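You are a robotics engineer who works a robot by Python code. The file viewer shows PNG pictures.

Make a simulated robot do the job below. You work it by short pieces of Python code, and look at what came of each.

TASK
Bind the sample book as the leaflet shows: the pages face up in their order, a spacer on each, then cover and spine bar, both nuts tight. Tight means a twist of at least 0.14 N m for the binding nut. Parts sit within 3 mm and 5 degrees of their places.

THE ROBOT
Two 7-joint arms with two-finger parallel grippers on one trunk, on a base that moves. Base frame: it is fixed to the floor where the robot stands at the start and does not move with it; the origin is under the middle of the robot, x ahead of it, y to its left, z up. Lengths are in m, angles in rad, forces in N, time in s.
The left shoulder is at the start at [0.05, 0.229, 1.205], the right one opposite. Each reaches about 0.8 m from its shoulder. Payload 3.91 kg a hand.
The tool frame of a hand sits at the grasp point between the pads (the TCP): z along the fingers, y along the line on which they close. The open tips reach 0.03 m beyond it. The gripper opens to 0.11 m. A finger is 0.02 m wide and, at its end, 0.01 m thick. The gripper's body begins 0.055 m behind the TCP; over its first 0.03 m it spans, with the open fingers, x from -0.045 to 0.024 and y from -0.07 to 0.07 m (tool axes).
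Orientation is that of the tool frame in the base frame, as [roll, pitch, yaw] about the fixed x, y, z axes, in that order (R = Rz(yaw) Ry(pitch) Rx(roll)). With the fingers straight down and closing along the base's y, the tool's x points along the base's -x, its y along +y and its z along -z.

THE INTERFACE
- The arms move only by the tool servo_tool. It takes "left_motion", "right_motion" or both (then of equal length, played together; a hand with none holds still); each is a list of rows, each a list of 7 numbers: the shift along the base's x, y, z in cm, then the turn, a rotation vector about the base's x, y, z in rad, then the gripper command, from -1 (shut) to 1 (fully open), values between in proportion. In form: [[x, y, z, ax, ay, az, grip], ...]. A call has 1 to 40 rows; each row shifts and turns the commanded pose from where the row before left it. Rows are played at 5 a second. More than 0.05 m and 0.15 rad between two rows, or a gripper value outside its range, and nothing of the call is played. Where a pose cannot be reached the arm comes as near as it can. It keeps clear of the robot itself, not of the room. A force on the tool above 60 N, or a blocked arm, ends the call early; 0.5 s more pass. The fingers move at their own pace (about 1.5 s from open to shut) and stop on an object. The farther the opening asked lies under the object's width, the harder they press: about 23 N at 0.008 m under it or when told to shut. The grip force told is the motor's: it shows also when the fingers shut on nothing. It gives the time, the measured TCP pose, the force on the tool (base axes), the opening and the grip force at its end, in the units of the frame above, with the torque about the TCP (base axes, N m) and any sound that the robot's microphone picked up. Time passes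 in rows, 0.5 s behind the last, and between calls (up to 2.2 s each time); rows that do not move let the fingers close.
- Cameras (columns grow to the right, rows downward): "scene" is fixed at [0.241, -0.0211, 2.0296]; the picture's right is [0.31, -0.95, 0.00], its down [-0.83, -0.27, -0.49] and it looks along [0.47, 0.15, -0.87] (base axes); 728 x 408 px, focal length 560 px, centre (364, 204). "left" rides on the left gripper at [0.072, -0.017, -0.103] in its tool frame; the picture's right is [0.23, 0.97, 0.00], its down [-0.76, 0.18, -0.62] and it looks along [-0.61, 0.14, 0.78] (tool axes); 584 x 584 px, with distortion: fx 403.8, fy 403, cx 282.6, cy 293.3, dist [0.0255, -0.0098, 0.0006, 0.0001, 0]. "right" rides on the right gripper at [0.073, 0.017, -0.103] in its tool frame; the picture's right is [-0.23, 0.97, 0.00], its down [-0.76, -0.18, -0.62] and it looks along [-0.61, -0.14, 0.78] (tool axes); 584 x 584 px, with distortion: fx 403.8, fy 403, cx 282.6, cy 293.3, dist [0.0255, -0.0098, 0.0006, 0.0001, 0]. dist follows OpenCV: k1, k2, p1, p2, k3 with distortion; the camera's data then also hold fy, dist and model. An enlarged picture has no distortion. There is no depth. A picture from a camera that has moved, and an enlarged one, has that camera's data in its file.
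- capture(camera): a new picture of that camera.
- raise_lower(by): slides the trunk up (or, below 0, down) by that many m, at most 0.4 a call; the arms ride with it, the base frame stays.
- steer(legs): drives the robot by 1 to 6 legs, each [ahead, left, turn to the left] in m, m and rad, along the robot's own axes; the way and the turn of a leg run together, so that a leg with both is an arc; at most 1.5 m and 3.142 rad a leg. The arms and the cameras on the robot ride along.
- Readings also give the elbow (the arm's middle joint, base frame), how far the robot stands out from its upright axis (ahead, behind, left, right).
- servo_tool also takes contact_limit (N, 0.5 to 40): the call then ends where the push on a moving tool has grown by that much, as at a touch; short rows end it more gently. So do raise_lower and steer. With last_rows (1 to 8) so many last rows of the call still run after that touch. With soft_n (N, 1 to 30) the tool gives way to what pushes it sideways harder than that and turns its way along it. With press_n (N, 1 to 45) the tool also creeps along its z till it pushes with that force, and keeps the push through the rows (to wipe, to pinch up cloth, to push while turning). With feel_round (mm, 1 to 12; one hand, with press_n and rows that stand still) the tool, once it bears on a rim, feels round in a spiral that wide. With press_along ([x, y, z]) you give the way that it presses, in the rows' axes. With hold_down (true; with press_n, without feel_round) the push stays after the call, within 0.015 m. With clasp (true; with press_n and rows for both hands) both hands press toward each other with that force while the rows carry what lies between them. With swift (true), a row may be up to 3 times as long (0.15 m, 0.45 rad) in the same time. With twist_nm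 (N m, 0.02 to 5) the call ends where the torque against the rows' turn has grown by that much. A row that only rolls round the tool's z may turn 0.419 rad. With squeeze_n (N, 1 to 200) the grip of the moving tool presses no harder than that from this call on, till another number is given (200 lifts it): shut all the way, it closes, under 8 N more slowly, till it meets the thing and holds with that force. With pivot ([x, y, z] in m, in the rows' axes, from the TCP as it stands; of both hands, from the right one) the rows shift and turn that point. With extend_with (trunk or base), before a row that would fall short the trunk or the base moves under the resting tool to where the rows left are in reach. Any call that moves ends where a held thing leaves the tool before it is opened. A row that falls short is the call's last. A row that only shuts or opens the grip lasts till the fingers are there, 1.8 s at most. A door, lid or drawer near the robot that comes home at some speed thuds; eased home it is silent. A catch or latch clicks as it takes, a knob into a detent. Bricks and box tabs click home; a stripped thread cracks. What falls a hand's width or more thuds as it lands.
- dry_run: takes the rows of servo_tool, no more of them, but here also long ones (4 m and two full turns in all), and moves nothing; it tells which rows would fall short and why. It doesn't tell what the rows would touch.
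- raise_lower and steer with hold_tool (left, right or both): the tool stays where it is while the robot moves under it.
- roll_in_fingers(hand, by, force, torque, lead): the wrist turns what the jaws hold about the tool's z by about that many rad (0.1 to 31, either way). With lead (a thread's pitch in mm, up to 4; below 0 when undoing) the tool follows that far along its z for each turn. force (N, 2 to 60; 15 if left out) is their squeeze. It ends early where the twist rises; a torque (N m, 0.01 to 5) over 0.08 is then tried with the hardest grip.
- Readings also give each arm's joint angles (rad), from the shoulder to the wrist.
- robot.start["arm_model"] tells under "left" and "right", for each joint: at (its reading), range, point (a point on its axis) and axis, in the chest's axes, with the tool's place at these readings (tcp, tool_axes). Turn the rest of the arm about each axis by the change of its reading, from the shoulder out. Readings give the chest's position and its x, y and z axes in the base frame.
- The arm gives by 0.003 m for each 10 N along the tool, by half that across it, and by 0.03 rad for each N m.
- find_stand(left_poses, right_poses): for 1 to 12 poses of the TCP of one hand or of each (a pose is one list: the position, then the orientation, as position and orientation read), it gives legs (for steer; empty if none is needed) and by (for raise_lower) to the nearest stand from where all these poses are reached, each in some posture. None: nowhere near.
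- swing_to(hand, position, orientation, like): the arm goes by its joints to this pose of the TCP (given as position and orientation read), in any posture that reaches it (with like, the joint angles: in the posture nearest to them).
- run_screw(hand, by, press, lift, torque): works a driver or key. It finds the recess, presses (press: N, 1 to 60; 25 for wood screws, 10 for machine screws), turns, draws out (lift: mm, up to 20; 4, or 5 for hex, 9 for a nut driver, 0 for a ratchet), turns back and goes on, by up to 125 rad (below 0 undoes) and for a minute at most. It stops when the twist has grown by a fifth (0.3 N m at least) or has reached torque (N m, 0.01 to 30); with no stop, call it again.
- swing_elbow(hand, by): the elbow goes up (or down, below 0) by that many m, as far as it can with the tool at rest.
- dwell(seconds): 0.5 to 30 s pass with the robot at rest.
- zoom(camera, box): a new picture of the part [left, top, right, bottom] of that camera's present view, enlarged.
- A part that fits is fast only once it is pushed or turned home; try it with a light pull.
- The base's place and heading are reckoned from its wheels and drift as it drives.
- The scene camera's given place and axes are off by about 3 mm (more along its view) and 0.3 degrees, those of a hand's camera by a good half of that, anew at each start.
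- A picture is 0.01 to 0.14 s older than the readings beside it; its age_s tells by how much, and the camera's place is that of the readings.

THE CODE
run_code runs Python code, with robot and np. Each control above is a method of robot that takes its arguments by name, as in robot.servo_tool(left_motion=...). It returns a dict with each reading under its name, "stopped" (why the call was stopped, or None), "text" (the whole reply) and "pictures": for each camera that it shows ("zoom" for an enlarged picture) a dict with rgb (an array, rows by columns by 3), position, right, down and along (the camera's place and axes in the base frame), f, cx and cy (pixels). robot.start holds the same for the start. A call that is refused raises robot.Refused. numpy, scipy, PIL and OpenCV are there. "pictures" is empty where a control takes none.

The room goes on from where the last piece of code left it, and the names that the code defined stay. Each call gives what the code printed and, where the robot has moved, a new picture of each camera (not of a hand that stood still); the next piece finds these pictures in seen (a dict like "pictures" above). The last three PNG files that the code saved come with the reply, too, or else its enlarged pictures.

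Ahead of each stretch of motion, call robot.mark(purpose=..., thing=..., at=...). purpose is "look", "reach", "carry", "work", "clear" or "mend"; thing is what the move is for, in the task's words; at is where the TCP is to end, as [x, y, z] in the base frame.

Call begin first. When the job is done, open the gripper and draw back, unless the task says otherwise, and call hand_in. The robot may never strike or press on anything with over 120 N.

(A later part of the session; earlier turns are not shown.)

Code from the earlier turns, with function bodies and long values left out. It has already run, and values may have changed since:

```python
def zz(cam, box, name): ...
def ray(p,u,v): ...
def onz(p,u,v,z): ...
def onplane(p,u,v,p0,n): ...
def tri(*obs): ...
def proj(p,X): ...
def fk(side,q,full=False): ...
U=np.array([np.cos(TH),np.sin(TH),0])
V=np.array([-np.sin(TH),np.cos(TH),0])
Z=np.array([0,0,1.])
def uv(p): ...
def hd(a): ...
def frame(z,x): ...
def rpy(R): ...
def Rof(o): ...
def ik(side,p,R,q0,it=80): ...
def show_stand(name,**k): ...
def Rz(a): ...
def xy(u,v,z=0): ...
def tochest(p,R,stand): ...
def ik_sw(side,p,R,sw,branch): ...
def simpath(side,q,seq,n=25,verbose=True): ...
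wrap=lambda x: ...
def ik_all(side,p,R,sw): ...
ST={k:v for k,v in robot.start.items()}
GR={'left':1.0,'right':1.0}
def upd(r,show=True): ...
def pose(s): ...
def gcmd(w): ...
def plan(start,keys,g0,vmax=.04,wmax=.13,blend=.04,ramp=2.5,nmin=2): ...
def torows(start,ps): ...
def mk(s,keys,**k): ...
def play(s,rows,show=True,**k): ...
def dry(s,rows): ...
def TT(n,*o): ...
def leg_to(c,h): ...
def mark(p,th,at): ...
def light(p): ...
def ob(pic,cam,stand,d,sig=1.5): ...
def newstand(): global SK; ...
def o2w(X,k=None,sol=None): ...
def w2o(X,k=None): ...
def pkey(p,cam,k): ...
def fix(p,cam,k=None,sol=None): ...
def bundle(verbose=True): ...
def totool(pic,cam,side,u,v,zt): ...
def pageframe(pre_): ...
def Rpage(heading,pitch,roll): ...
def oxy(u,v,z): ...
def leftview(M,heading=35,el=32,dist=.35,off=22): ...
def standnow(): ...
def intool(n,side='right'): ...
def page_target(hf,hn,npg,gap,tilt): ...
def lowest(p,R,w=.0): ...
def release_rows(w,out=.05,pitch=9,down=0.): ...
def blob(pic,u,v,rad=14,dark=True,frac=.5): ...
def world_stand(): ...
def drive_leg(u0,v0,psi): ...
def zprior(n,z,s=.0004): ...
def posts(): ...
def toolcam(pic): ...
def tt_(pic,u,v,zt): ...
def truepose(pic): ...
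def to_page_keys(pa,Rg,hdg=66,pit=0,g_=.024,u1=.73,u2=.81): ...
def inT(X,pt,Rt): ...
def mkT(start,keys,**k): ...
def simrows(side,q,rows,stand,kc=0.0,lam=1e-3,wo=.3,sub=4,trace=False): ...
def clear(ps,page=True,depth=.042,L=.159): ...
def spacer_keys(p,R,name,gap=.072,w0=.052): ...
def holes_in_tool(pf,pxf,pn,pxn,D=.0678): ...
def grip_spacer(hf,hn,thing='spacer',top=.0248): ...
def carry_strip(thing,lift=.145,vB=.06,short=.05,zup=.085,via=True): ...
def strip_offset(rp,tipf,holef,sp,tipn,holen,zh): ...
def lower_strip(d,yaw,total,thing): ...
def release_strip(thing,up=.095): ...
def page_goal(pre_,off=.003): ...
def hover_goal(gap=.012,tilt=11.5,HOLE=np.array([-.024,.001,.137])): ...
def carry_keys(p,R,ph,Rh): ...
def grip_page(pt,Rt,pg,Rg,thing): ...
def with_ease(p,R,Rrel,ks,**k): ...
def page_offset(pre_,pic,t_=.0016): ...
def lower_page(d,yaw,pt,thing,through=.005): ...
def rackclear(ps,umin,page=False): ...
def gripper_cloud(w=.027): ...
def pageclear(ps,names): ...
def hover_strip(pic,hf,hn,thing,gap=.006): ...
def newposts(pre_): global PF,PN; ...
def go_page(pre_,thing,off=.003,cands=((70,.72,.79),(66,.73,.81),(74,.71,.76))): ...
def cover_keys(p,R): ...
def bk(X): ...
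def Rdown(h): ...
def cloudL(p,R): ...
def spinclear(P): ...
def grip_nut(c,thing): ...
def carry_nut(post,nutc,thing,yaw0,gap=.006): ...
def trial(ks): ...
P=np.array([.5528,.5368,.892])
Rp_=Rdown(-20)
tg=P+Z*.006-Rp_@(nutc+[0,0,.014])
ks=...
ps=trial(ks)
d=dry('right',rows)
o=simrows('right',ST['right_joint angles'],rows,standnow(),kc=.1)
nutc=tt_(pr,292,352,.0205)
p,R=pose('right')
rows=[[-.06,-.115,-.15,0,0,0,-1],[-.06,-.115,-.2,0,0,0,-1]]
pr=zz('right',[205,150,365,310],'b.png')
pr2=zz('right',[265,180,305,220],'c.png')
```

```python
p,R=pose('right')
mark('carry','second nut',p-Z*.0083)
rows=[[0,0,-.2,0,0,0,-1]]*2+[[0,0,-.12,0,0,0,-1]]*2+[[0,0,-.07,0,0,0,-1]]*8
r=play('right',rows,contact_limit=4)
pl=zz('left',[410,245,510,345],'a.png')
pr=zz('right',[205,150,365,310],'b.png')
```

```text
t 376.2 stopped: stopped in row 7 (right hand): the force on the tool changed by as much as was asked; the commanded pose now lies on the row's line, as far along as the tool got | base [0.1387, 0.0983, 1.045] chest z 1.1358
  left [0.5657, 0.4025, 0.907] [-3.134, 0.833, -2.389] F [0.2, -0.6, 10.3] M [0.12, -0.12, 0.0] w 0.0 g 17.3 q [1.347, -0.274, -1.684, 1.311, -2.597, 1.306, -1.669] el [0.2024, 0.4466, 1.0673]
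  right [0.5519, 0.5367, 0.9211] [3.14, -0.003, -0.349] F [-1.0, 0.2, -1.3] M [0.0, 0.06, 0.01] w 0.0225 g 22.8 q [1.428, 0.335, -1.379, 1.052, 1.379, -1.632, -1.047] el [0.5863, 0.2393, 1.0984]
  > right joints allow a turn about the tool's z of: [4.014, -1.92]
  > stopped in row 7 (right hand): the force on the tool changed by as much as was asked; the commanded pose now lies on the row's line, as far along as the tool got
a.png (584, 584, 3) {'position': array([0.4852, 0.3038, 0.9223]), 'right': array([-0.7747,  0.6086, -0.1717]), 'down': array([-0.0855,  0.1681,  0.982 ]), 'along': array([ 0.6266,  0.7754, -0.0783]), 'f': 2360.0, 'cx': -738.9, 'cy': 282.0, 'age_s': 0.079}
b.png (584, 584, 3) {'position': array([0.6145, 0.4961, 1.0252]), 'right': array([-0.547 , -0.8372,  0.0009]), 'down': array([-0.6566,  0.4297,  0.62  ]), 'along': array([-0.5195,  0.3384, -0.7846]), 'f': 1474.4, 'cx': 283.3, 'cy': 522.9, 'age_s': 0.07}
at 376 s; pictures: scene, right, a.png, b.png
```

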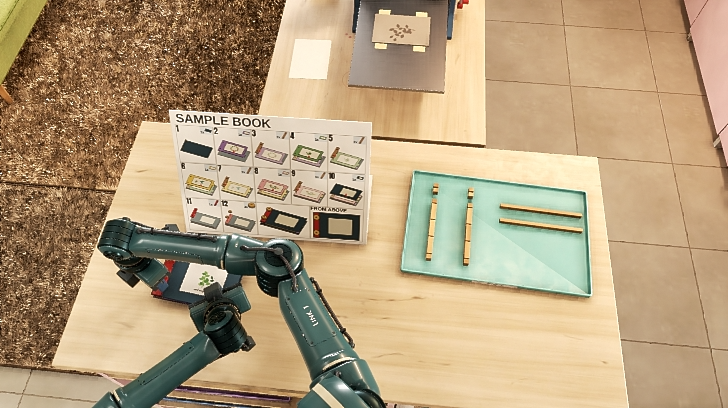

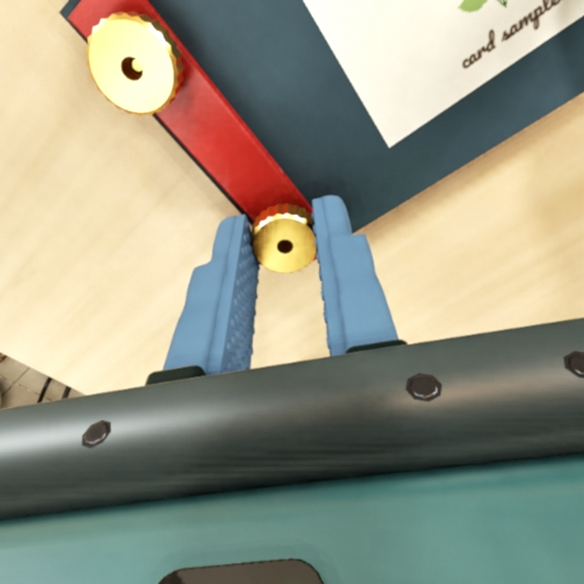

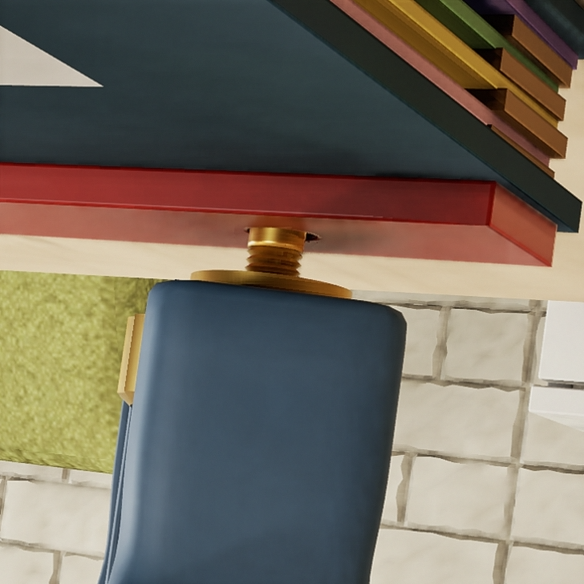

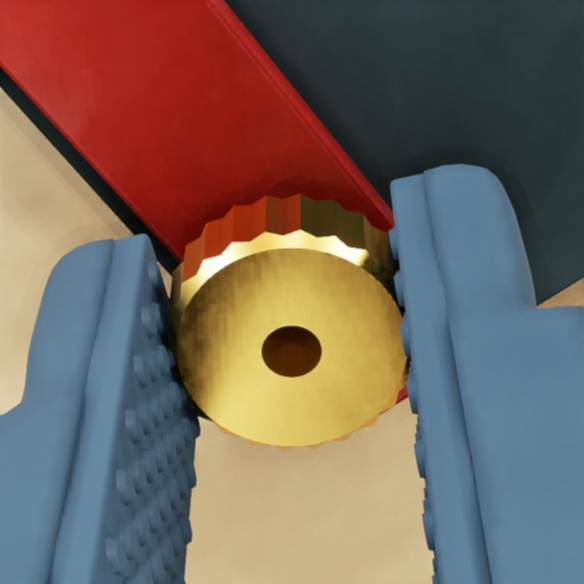

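```python
p,R=pose('right');cl=cloudL(*pose('left'))
print([round(np.linalg.norm((p+gripper_cloud(.036)@(R@Rz(a)).T)[:,None]-cl[None],axis=2).min(),3) for a in np.arange(-1.9,4,.4)])
mark('work','second nut',p-Z*.0033)
r=robot.roll_in_fingers(hand='right',by=31,lead=0.8,torque=0.2,force=15)
upd(r)
pl=zz('left',[410,245,510,345],'a.png')
pr=zz('right',[205,150,365,310],'b.png')
```

```text
[np.float64(0.064), np.float64(0.07), np.float64(0.064), np.float64(0.057), np.float64(0.052), np.float64(0.057), np.float64(0.052), np.float64(0.039), np.float64(0.043), np.float64(0.049), np.float64(0.066), np.float64(0.057), np.float64(0.053), np.float64(0.057), np.float64(0.053)]
t 436.1 stopped: None | base [0.1387, 0.0983, 1.045] chest z 1.1422
  left [0.5656, 0.403, 0.907] [-3.134, 0.833, -2.389] F [0.3, 0.7, 10.7] M [0.14, -0.17, 0.0] w 0.0 g 17.0 q [1.34, -0.274, -1.695, 1.306, -2.604, 1.295, -1.662] el [0.2003, 0.4485, 1.0722]
  right [0.551, 0.5372, 0.92] [-3.14, -0.003, 2.262] F [-0.7, -0.4, -0.1] M [0.01, -0.01, 0.0] w 0.0363 g 0.1 q [1.134, 0.183, -0.744, 1.045, 0.789, -1.901, 2.463] el [0.5461, 0.2485, 1.024]
  > fingers rolled: 19.373
  > strokes: 7
a.png (584, 584, 3) {'position': array([0.4851, 0.3043, 0.9223]), 'right': array([-0.7745,  0.6085, -0.1727]), 'down': array([-0.0862,  0.1689,  0.9818]), 'along': array([ 0.6267,  0.7753, -0.0784]), 'f': 2360.0, 'cx': -738.9, 'cy': 282.0, 'age_s': 0.089}
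b.png (584, 584, 3) {'position': array([0.5201, 0.6049, 1.0234]), 'right': array([ 0.8951,  0.4458, -0.002 ]), 'down': array([ 0.3505, -0.7008,  0.6213]), 'along': array([ 0.2756, -0.5568, -0.7835]), 'f': 1474.4, 'cx': 283.3, 'cy': 522.9, 'age_s': 0.08}
at 436 s; pictures: scene, right, a.png, b.png
```

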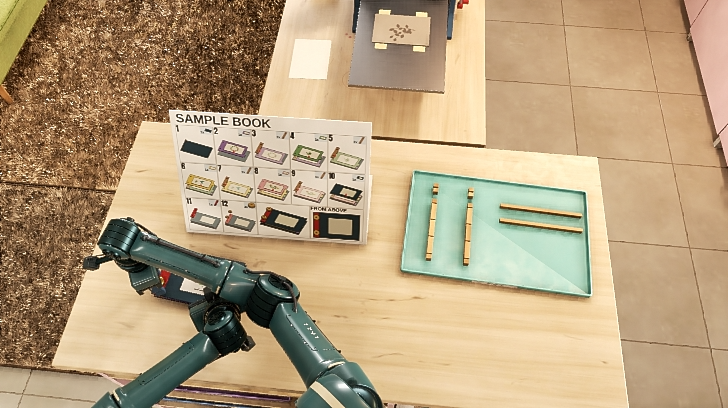

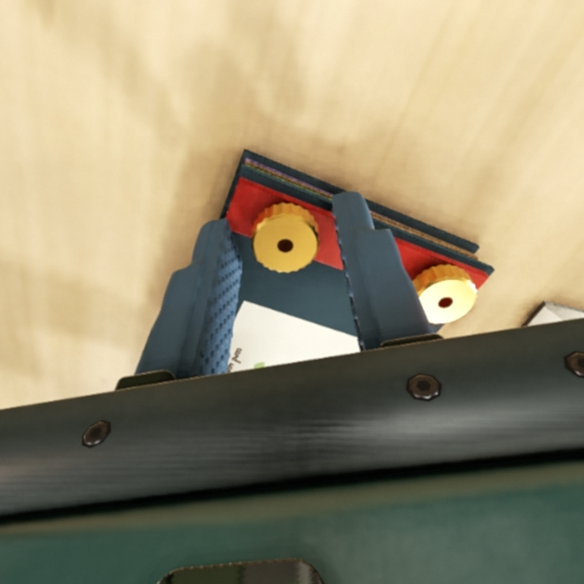

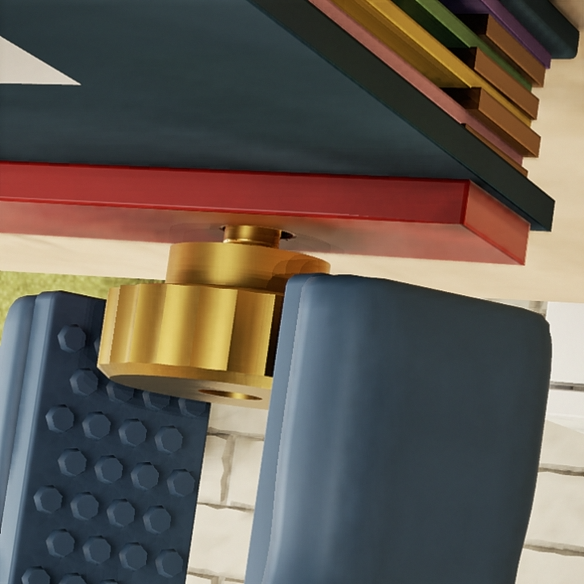

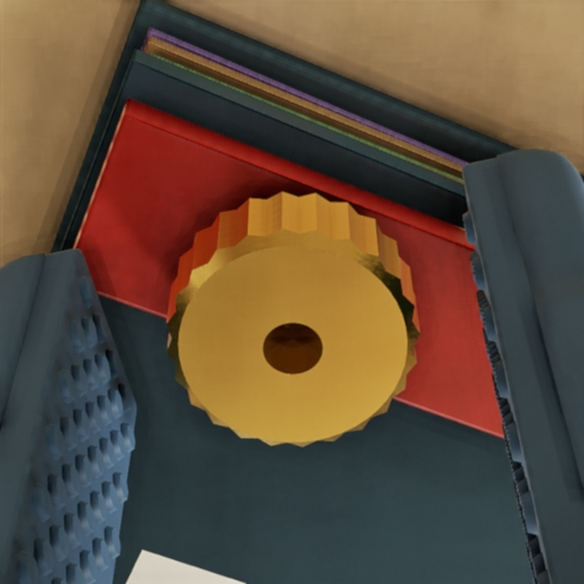

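```python
p,R=pose('right')
mark('work','second nut',p-Z*.0009)
r=robot.roll_in_fingers(hand='right',by=20,lead=0.8,torque=0.2,force=15)
upd(r)
pl=zz('left',[410,245,510,345],'a.png')
pl1=zz('left',[310,240,410,340],'c.png')
pr=zz('right',[205,150,365,310],'b.png')
```

```text
t 493.0 stopped: the twist at the wrist rose to the torque asked for | base [0.1387, 0.0983, 1.045] chest z 1.1397
  left [0.5658, 0.4028, 0.907] [-3.134, 0.833, -2.389] F [0.2, 0.6, 11.5] M [0.07, -0.15, 0.03] w 0.0 g 17.0 q [1.346, -0.274, -1.691, 1.304, -2.599, 1.299, -1.665] el [0.2012, 0.4461, 1.075]
  right [0.5515, 0.5371, 0.9203] [3.14, 0.015, -0.786] F [-0.6, 0.1, -0.1] M [-0.01, 0.02, -0.02] w 0.0351 g 0.1 q [1.36, 0.328, -1.255, 1.052, 1.285, -1.672, -0.632] el [0.5865, 0.2374, 1.0819]
  > fingers rolled: 10.385
  > strokes: 6
  > stopped: the twist at the wrist rose to the torque asked for
a.png (584, 584, 3) {'position': array([0.4845, 0.3063, 0.9231]), 'right': array([-0.7738,  0.6095, -0.1724]), 'down': array([-0.0859,  0.1687,  0.982 ]), 'along': array([ 0.6276,  0.7746, -0.0782]), 'f': 2360.0, 'cx': -738.9, 'cy': 282.0, 'age_s': 0.088}
c.png (584, 584, 3) {'position': array([0.4845, 0.3063, 0.9231]), 'right': array([-0.7738,  0.6095, -0.1724]), 'down': array([-0.0859,  0.1687,  0.982 ]), 'along': array([ 0.6276,  0.7746, -0.0782]), 'f': 2354.1, 'cx': -158.4, 'cy': 311.2, 'age_s': 0.088}
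b.png (584, 584, 3) {'position': array([0.5947, 0.4729, 1.0216]), 'right': array([-0.8505, -0.5259,  0.005 ]), 'down': array([-0.404 ,  0.6595,  0.634 ]), 'along': array([-0.3367,  0.5371, -0.7734]), 'f': 1474.4, 'cx': 283.3, 'cy': 522.9, 'age_s': 0.079}
at 493 s; pictures: scene, right, a.png, c.png, b.png
```

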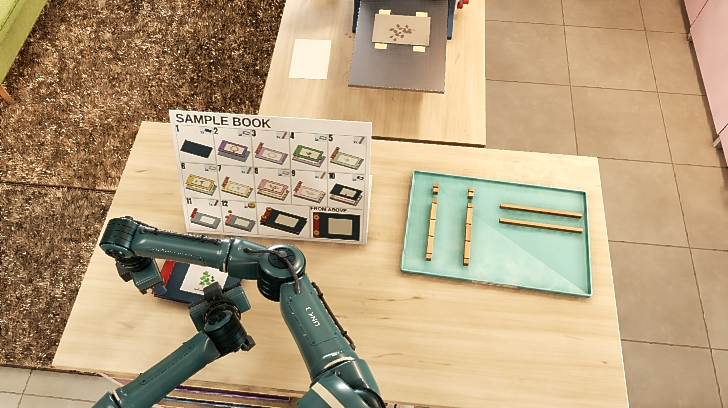

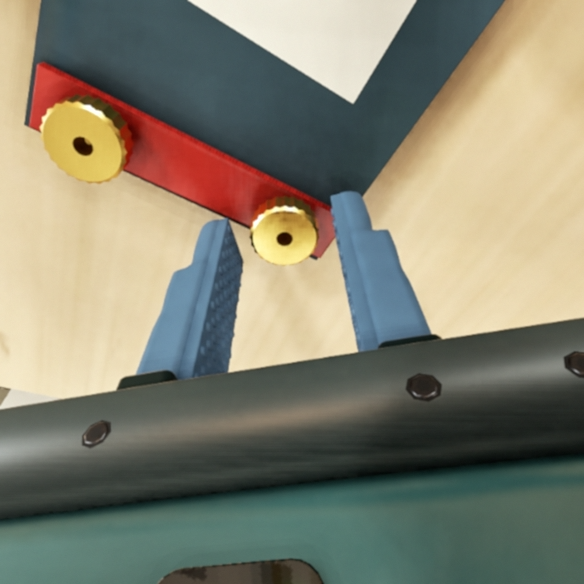

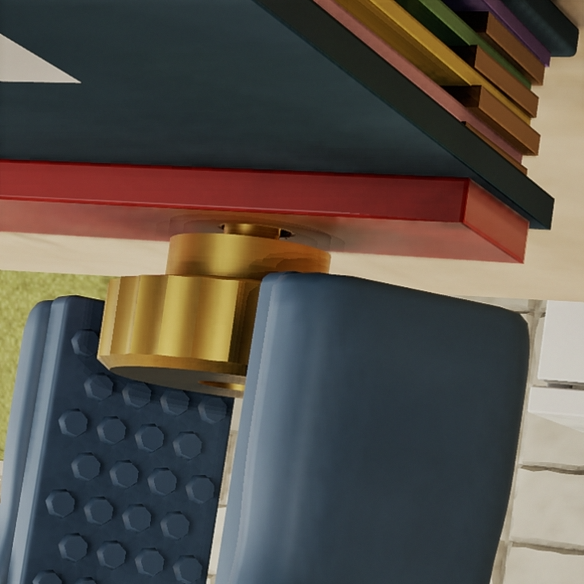

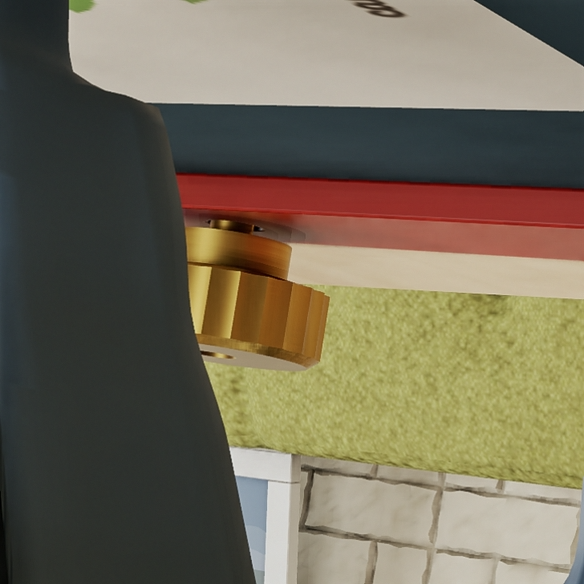

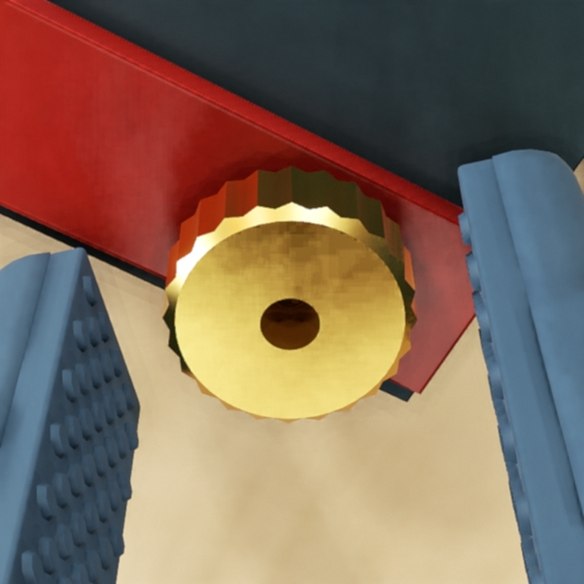

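```python
print(r['text'][-400:])
p,R=pose('right')
c=tt_(pr,290,324,p[2]-.8985);print(c, R@c)
lf=zz('scene',[165,105,380,250],'a.png')
```

```text
2]
right_elbow: [0.5865, 0.2374, 1.0819]
trunk travel left (down, up): [-0.359, 0.144]
robot x, y, heading: [0.1387, 0.0983, 1.045]
stands out: [0.649, 0.295, 0.295, 0.382]
chest position: [0.1407, 0.0943, 1.1397]
chest axes: [[0.5007, 0.8656, 0.0009], [-0.8656, 0.5007, -0.0004], [-0.0008, -0.0006, 1.0]]
fingers rolled: 10.385
strokes: 6
stopped: the twist at the wrist rose to the torque asked for
[0.0016 0.0006 0.0218] [ 0.0004 -0.0014 -0.0218]
a.png (408, 728, 3) {'position': array([ 0.241 , -0.0211,  2.0296]), 'right': array([ 0.3087, -0.9512,  0.    ]), 'down': array([-0.8279, -0.2687, -0.4923]), 'along': array([ 0.4683,  0.152 , -0.8704]), 'f': 1577.1, 'cx': 621.5, 'cy': 278.6, 'age_s': 0.068}
at 493 s; pictures: a.png
```

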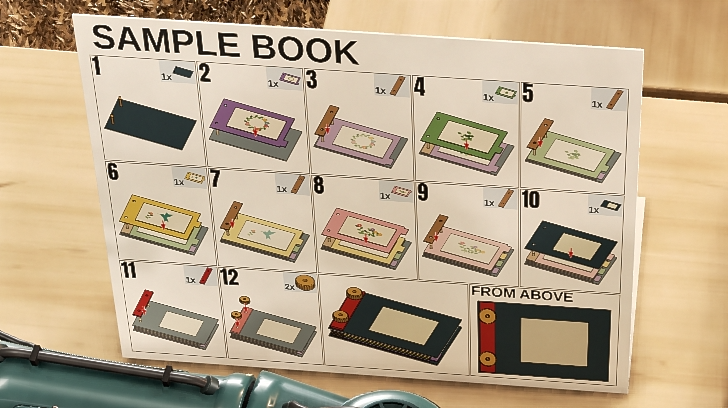

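```python
mark('work','second nut (check that it is tight)',p+np.array([.0003,-.001,-.0008]))
r=play('right',[[.03,-.10,-.08,0,0,0,gcmd(.033)],[0,0,0,0,0,0,-1]])
p0=zz('right',[205,150,365,310],'a.png');q0=ST['right_orientation']
r=play('right',[[0,0,0,0,0,-.005,-1]]*30,twist_nm=.17)
p1=zz('right',[205,150,365,310],'b.png');print(q0,ST['right_orientation'])
```

```text
t 493.9 stopped: None | base [0.1387, 0.0983, 1.045] chest z 1.1397
  left [0.5658, 0.4029, 0.907] [-3.134, 0.833, -2.389] F [-0.7, -0.1, 11.2] M [0.13, -0.15, -0.05] w 0.0 g 17.7 q [1.346, -0.276, -1.691, 1.304, -2.599, 1.299, -1.665] el [0.2012, 0.4461, 1.075]
  right [0.5554, 0.5358, 0.92] [3.142, 0.015, -0.786] F [0.3, 2.2, 1.4] M [0.01, -0.03, 0.01] w 0.0219 g 23.0 q [1.356, 0.335, -1.253, 1.065, 1.283, -1.67, -0.628] el [0.5855, 0.2352, 1.0804]
  > right joints allow a turn about the tool's z of: [3.665, -2.269]
a.png (584, 584, 3) {'position': array([0.5933, 0.4713, 1.0221]), 'right': array([-0.8492, -0.5281,  0.0027]), 'down': array([-0.4073,  0.6582,  0.6332]), 'along': array([-0.3362,  0.5366, -0.7741]), 'f': 1474.4, 'cx': 283.3, 'cy': 522.9, 'age_s': 0.069}
t 495.1 stopped: stopped in row 4 (right hand): the torque grew by the amount asked; the commanded pose is now the measured one | base [0.1387, 0.0983, 1.045] chest z 1.1397
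  left [0.5658, 0.4028, 0.907] [-3.134, 0.833, -2.389] F [-0.5, 0.1, 10.8] M [0.12, -0.1, 0.0] w 0.0 g 16.9 q [1.346, -0.276, -1.691, 1.304, -2.599, 1.297, -1.665] el [0.2012, 0.4461, 1.075]
  right [0.5553, 0.5358, 0.92] [3.141, 0.013, -0.783] F [1.1, 0.7, 1.0] M [-0.02, 0.0, -0.01] w 0.0222 g 22.8 q [1.356, 0.333, -1.253, 1.061, 1.281, -1.672, -0.63] el [0.5859, 0.2368, 1.0821]
  > right joints allow a turn about the tool's z of: [3.665, -2.269]
  > stopped in row 4 (right hand): the torque grew by the amount asked; the commanded pose is now the measured one
b.png (584, 584, 3) {'position': array([0.5932, 0.4715, 1.0222]), 'right': array([-0.8491, -0.5281,  0.0031]), 'down': array([-0.4079,  0.6595,  0.6315]), 'along': array([-0.3356,  0.535 , -0.7754]), 'f': 1474.4, 'cx': 283.3, 'cy': 522.9, 'age_s': 0.077}
[3.142, 0.015, -0.786] [3.141, 0.013, -0.783]
at 495 s; pictures: scene, right, a.png, b.png
```

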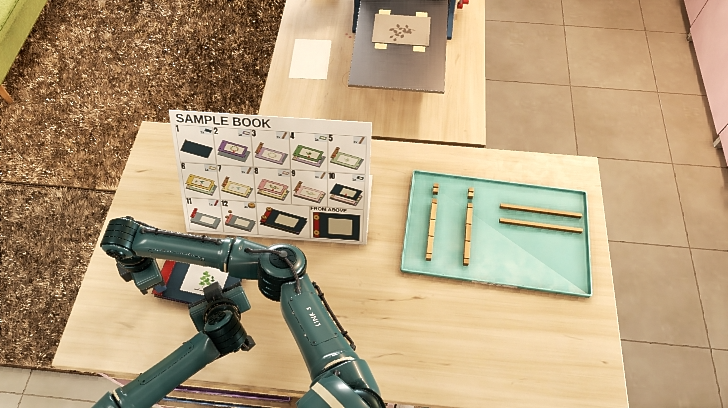

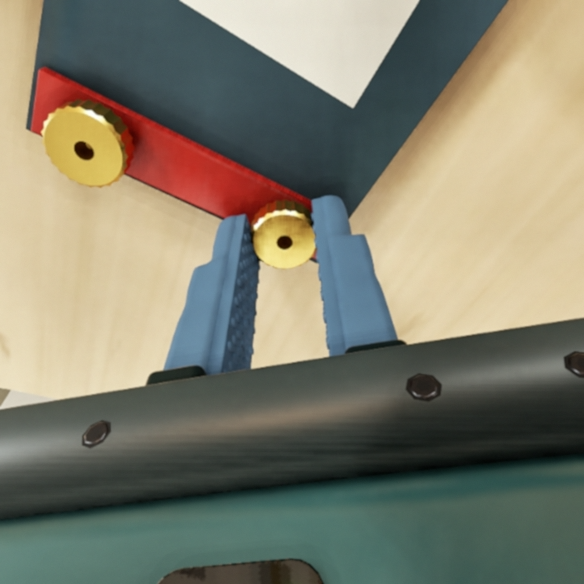

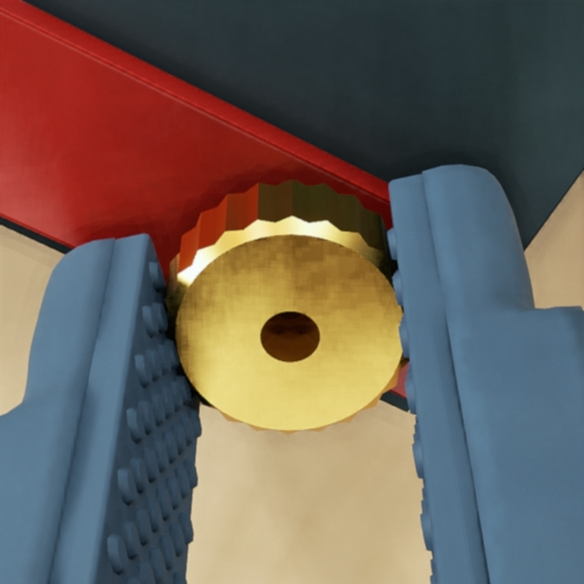

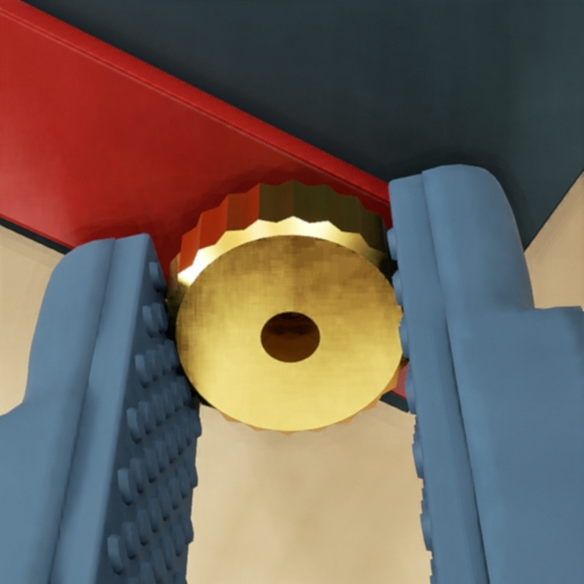

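```python
p,R=pose('right');pL,RL=pose('left')
uL,vL=o2w(pL)@U,o2w(pL)@V
kR=[(p+Z*.08,R,gcmd(.05)),(oxy(.675,.30,1.03),Rdown(-45),gcmd(.07)),(oxy(.64,.05,1.04),Rdown(-40),gcmd(.08))]
kL=[(pL+Z*.03+(oxy(uL-.015,vL,0)-oxy(uL,vL,0)),RL,gcmd(.01)),(oxy(uL-.12,vL+.06,1.0),RL,gcmd(.08))]
psR=[(p,R,gcmd(.038))]+plan((p,R),kR,gcmd(.038),ramp=3,blend=.035)
psL=[(pL,RL,-1)]+plan((pL,RL),kL,-1,ramp=3,blend=.02,vmax=.02)
N=max(len(psR),len(psL));print(len(psR),len(psL))
psR+= [psR[-1]]*(N-len(psR));psL+=[psL[-1]]*(N-len(psL))
print(np.round([np.linalg.norm((a[0]+gripper_cloud(.06)@a[1].T)[:,None]-cloudL(b[0],b[1])[None],axis=2).min() for a,b in zip(psR,psL)],3))
clear(psR,page=False)
rR=torows((p,R),psR);rL=torows((pL,RL),psL)
print(robot.dry_run(left_motion=rL,right_motion=rR)['text'])
oR=simrows('right',ST['right_joint angles'],rR,standnow(),kc=.1);oL=simrows('left',ST['left_joint angles'],rL,standnow(),kc=.1)
print(np.round(oR[-1],2),oR[:,7].min(),np.round(oL[-1],2),oL[:,7].min())
print(np.round([a[0]-p for a in psR[:6]],4))
```

```text
16 13
[0.052 0.054 0.06  0.066 0.064 0.051 0.051 0.064 0.076 0.095 0.118 0.148 0.177 0.199 0.211 0.216]
clearance: left hand 0.041 leaflet 0.122 over rack 9.000
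every row is in reach
[ 1.1   1.57 -0.77  2.19  1.77 -1.84 -0.74  1.15  0.  ] 1.0795297223710272 [ 1.74  0.13 -1.75  1.94 -2.32  1.37 -1.47  1.19  0.  ] 1.0768294328570982
[[ 0.      0.      0.    ]
 [ 0.      0.      0.0064]
 [ 0.      0.      0.0256]
 [ 0.0008 -0.0016  0.0562]
 [ 0.0089 -0.0166  0.0811]
 [ 0.025  -0.0465  0.0927]]
at 495 s; pictures: scene
```

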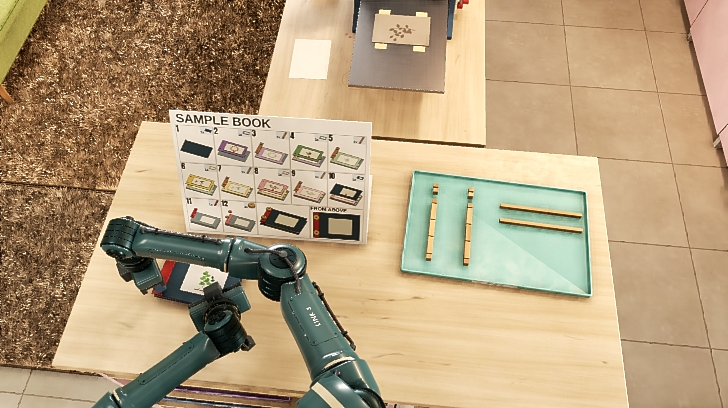

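```python
kL=[(pL+Z*.035,RL,-1),(oxy(uL-.12,vL+.06,1.0),RL,gcmd(.08))]
psL=[(pL,RL,-1)]+plan((pL,RL),kL,-1,ramp=3,blend=.02,vmax=.02)
psL+=[psL[-1]]*(N-len(psL));rL=torows((pL,RL),psL)
print(len(rL),len(rR),min(np.linalg.norm((a[0]+gripper_cloud(.06)@a[1].T)[:,None]-cloudL(b[0],b[1])[None],axis=2).min() for a,b in zip(psR,psL)))
d=robot.dry_run(left_motion=rL,right_motion=rR);print(d['text'])
if 'every row' in d['text']:
    mark('clear','sample book',psR[-1][0])
    r=robot.servo_tool(left_motion=rL,right_motion=rR);GR['left']=rL[-1][6];GR['right']=rR[-1][6];upd(r)
    s1=zz('scene',[140,230,265,320],'a.png')
```

```text
16 16 0.041873547725245756
every row is in reach
t 499.5 stopped: None | base [0.1387, 0.0983, 1.045] chest z 1.1366
  left [0.4372, 0.44, 0.9931] [-3.138, 0.823, -2.388] F [0.5, 0.3, 0.4] M [-0.01, 0.0, 0.01] w 0.0797 g 0.0 q [1.497, 0.148, -1.555, 1.941, -2.457, 1.536, -1.642] el [0.1012, 0.5325, 1.1126]
  right [0.6253, 0.1735, 1.0394] [-3.14, 0.002, -0.706] F [0.5, 0.6, 0.1] M [0.0, -0.02, -0.03] w 0.0797 g 0.0 q [1.543, 1.567, -1.204, 2.196, 1.773, -1.843, -0.735] el [0.6405, -0.1147, 1.1471]
  > left joints allow a turn about the tool's z of: [2.094, -5.061]
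  > right joints allow a turn about the tool's z of: [3.665, -2.269]
a.png (408, 728, 3) {'position': array([ 0.241 , -0.0211,  2.0296]), 'right': array([ 0.3087, -0.9512,  0.    ]), 'down': array([-0.8279, -0.2687, -0.4923]), 'along': array([ 0.4683,  0.152 , -0.8704]), 'f': 2540.9, 'cx': 1096.1, 'cy': -117.9, 'age_s': 0.084}
at 500 s; pictures: scene, right, left, a.png
```

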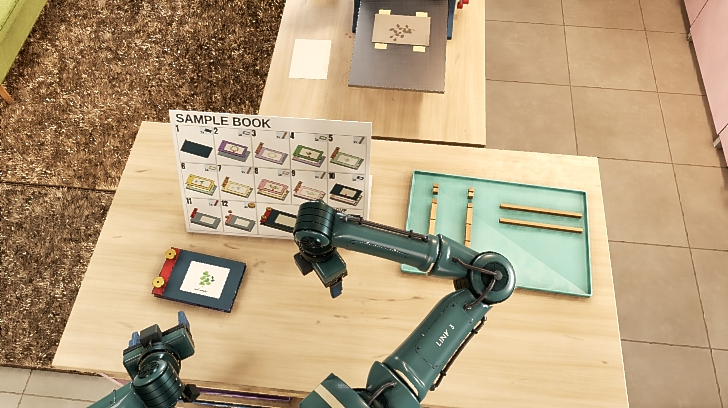

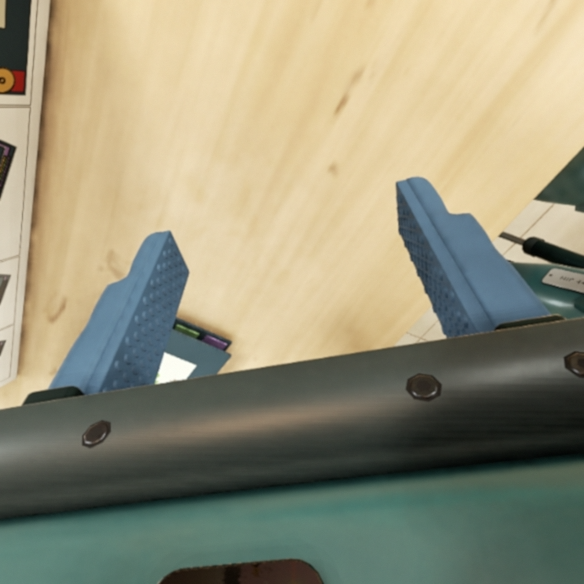

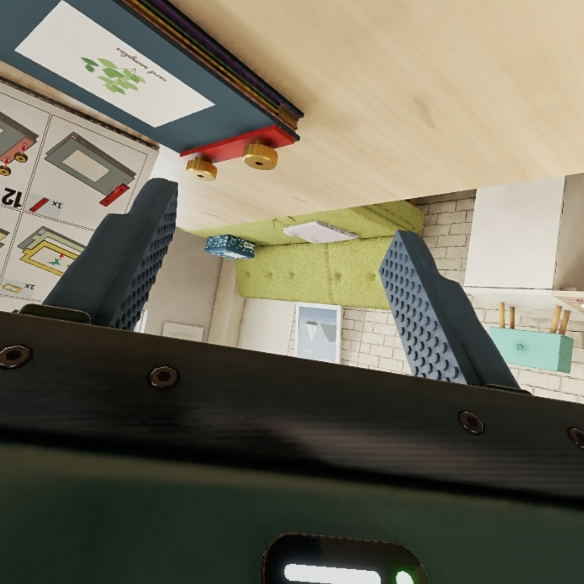

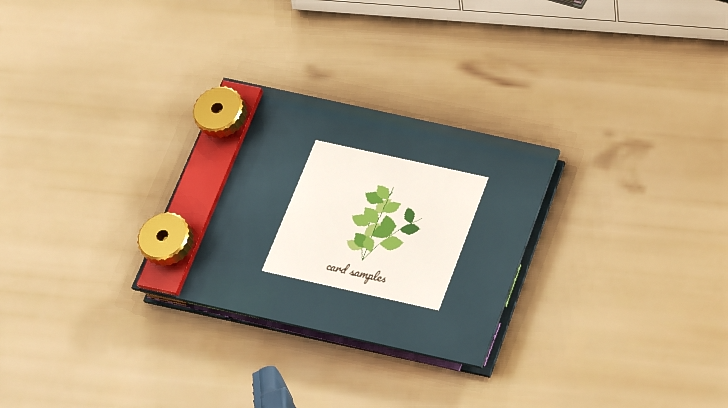

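```python
l1=zz('left',[190,60,320,190],'a.png')
l2=zz('left',[60,0,250,190],'b.png')
r1=zz('right',[150,305,240,395],'c.png')
sc=fix(s1,'scene')
cv={k:onz(sc,*v,.879) for k,v in dict(TL=(223,78),TR=(559,149),BR=(484,366),BL=(132,288)).items()}
bk={k:onz(sc,*v,.862) for k,v in dict(TR=(565,161),BR=(491,375),BL=(144,300)).items()}
for k in bk: print(k,np.round((cv[k]-bk[k])[:2]*1000,1))
a=cv['BR']-cv['BL'];b=bk['BR']-bk['BL'];print('angle',np.degrees(np.arctan2(a[1],a[0])-np.arctan2(b[1],b[0])),np.linalg.norm(a),np.linalg.norm(b))
```

```text
a.png (584, 584, 3) {'position': array([0.3559, 0.342 , 1.0116]), 'right': array([-0.7785,  0.6045, -0.1685]), 'down': array([-0.0781,  0.1731,  0.9818]), 'along': array([ 0.6227,  0.7775, -0.0875]), 'f': 1817.8, 'cx': 415.8, 'cy': 1047.3, 'age_s': 0.07}
b.png (584, 584, 3) {'position': array([0.3559, 0.342 , 1.0116]), 'right': array([-0.7785,  0.6045, -0.1685]), 'down': array([-0.0781,  0.1731,  0.9818]), 'along': array([ 0.6227,  0.7775, -0.0875]), 'f': 1249.9, 'cx': 683.9, 'cy': 901.7, 'age_s': 0.07}
c.png (584, 584, 3) {'position': array([0.668 , 0.1149, 1.1418]), 'right': array([-0.8048, -0.5935,  0.0003]), 'down': array([-0.4638,  0.629 ,  0.6238]), 'along': array([-0.3705,  0.5019, -0.7815]), 'f': 2620.5, 'cx': 859.2, 'cy': -75.8, 'age_s': 0.062}
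TR [-0.8 -0.6]
BR [-1.1 -0.9]
BL [-0.3  0. ]
angle -0.3108778406184275 0.17754309324633533 0.17677306006586904
at 500 s; pictures: a.png, b.png, c.png
```

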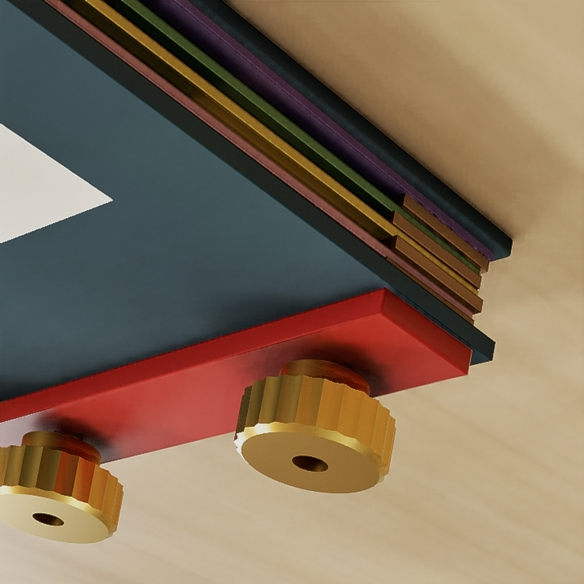

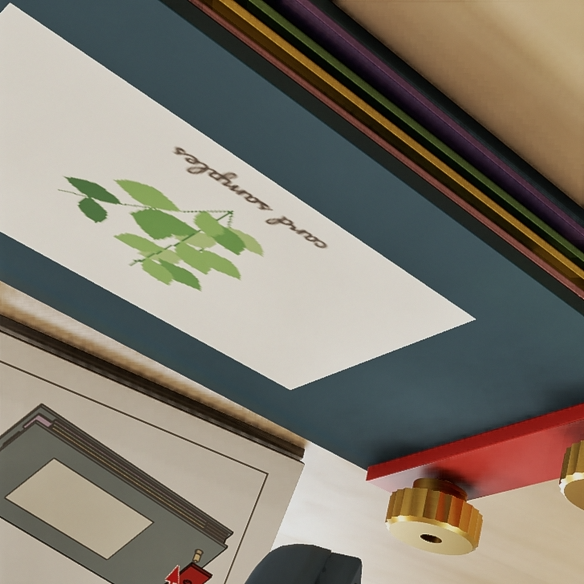

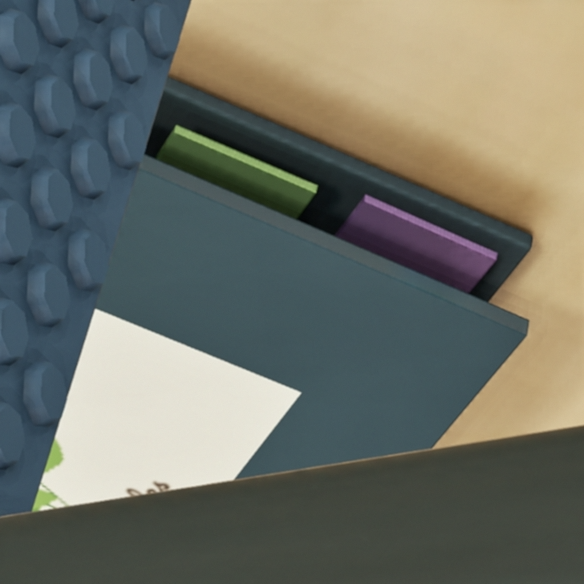

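Request:
hand_in()

```text
Handed in.
```

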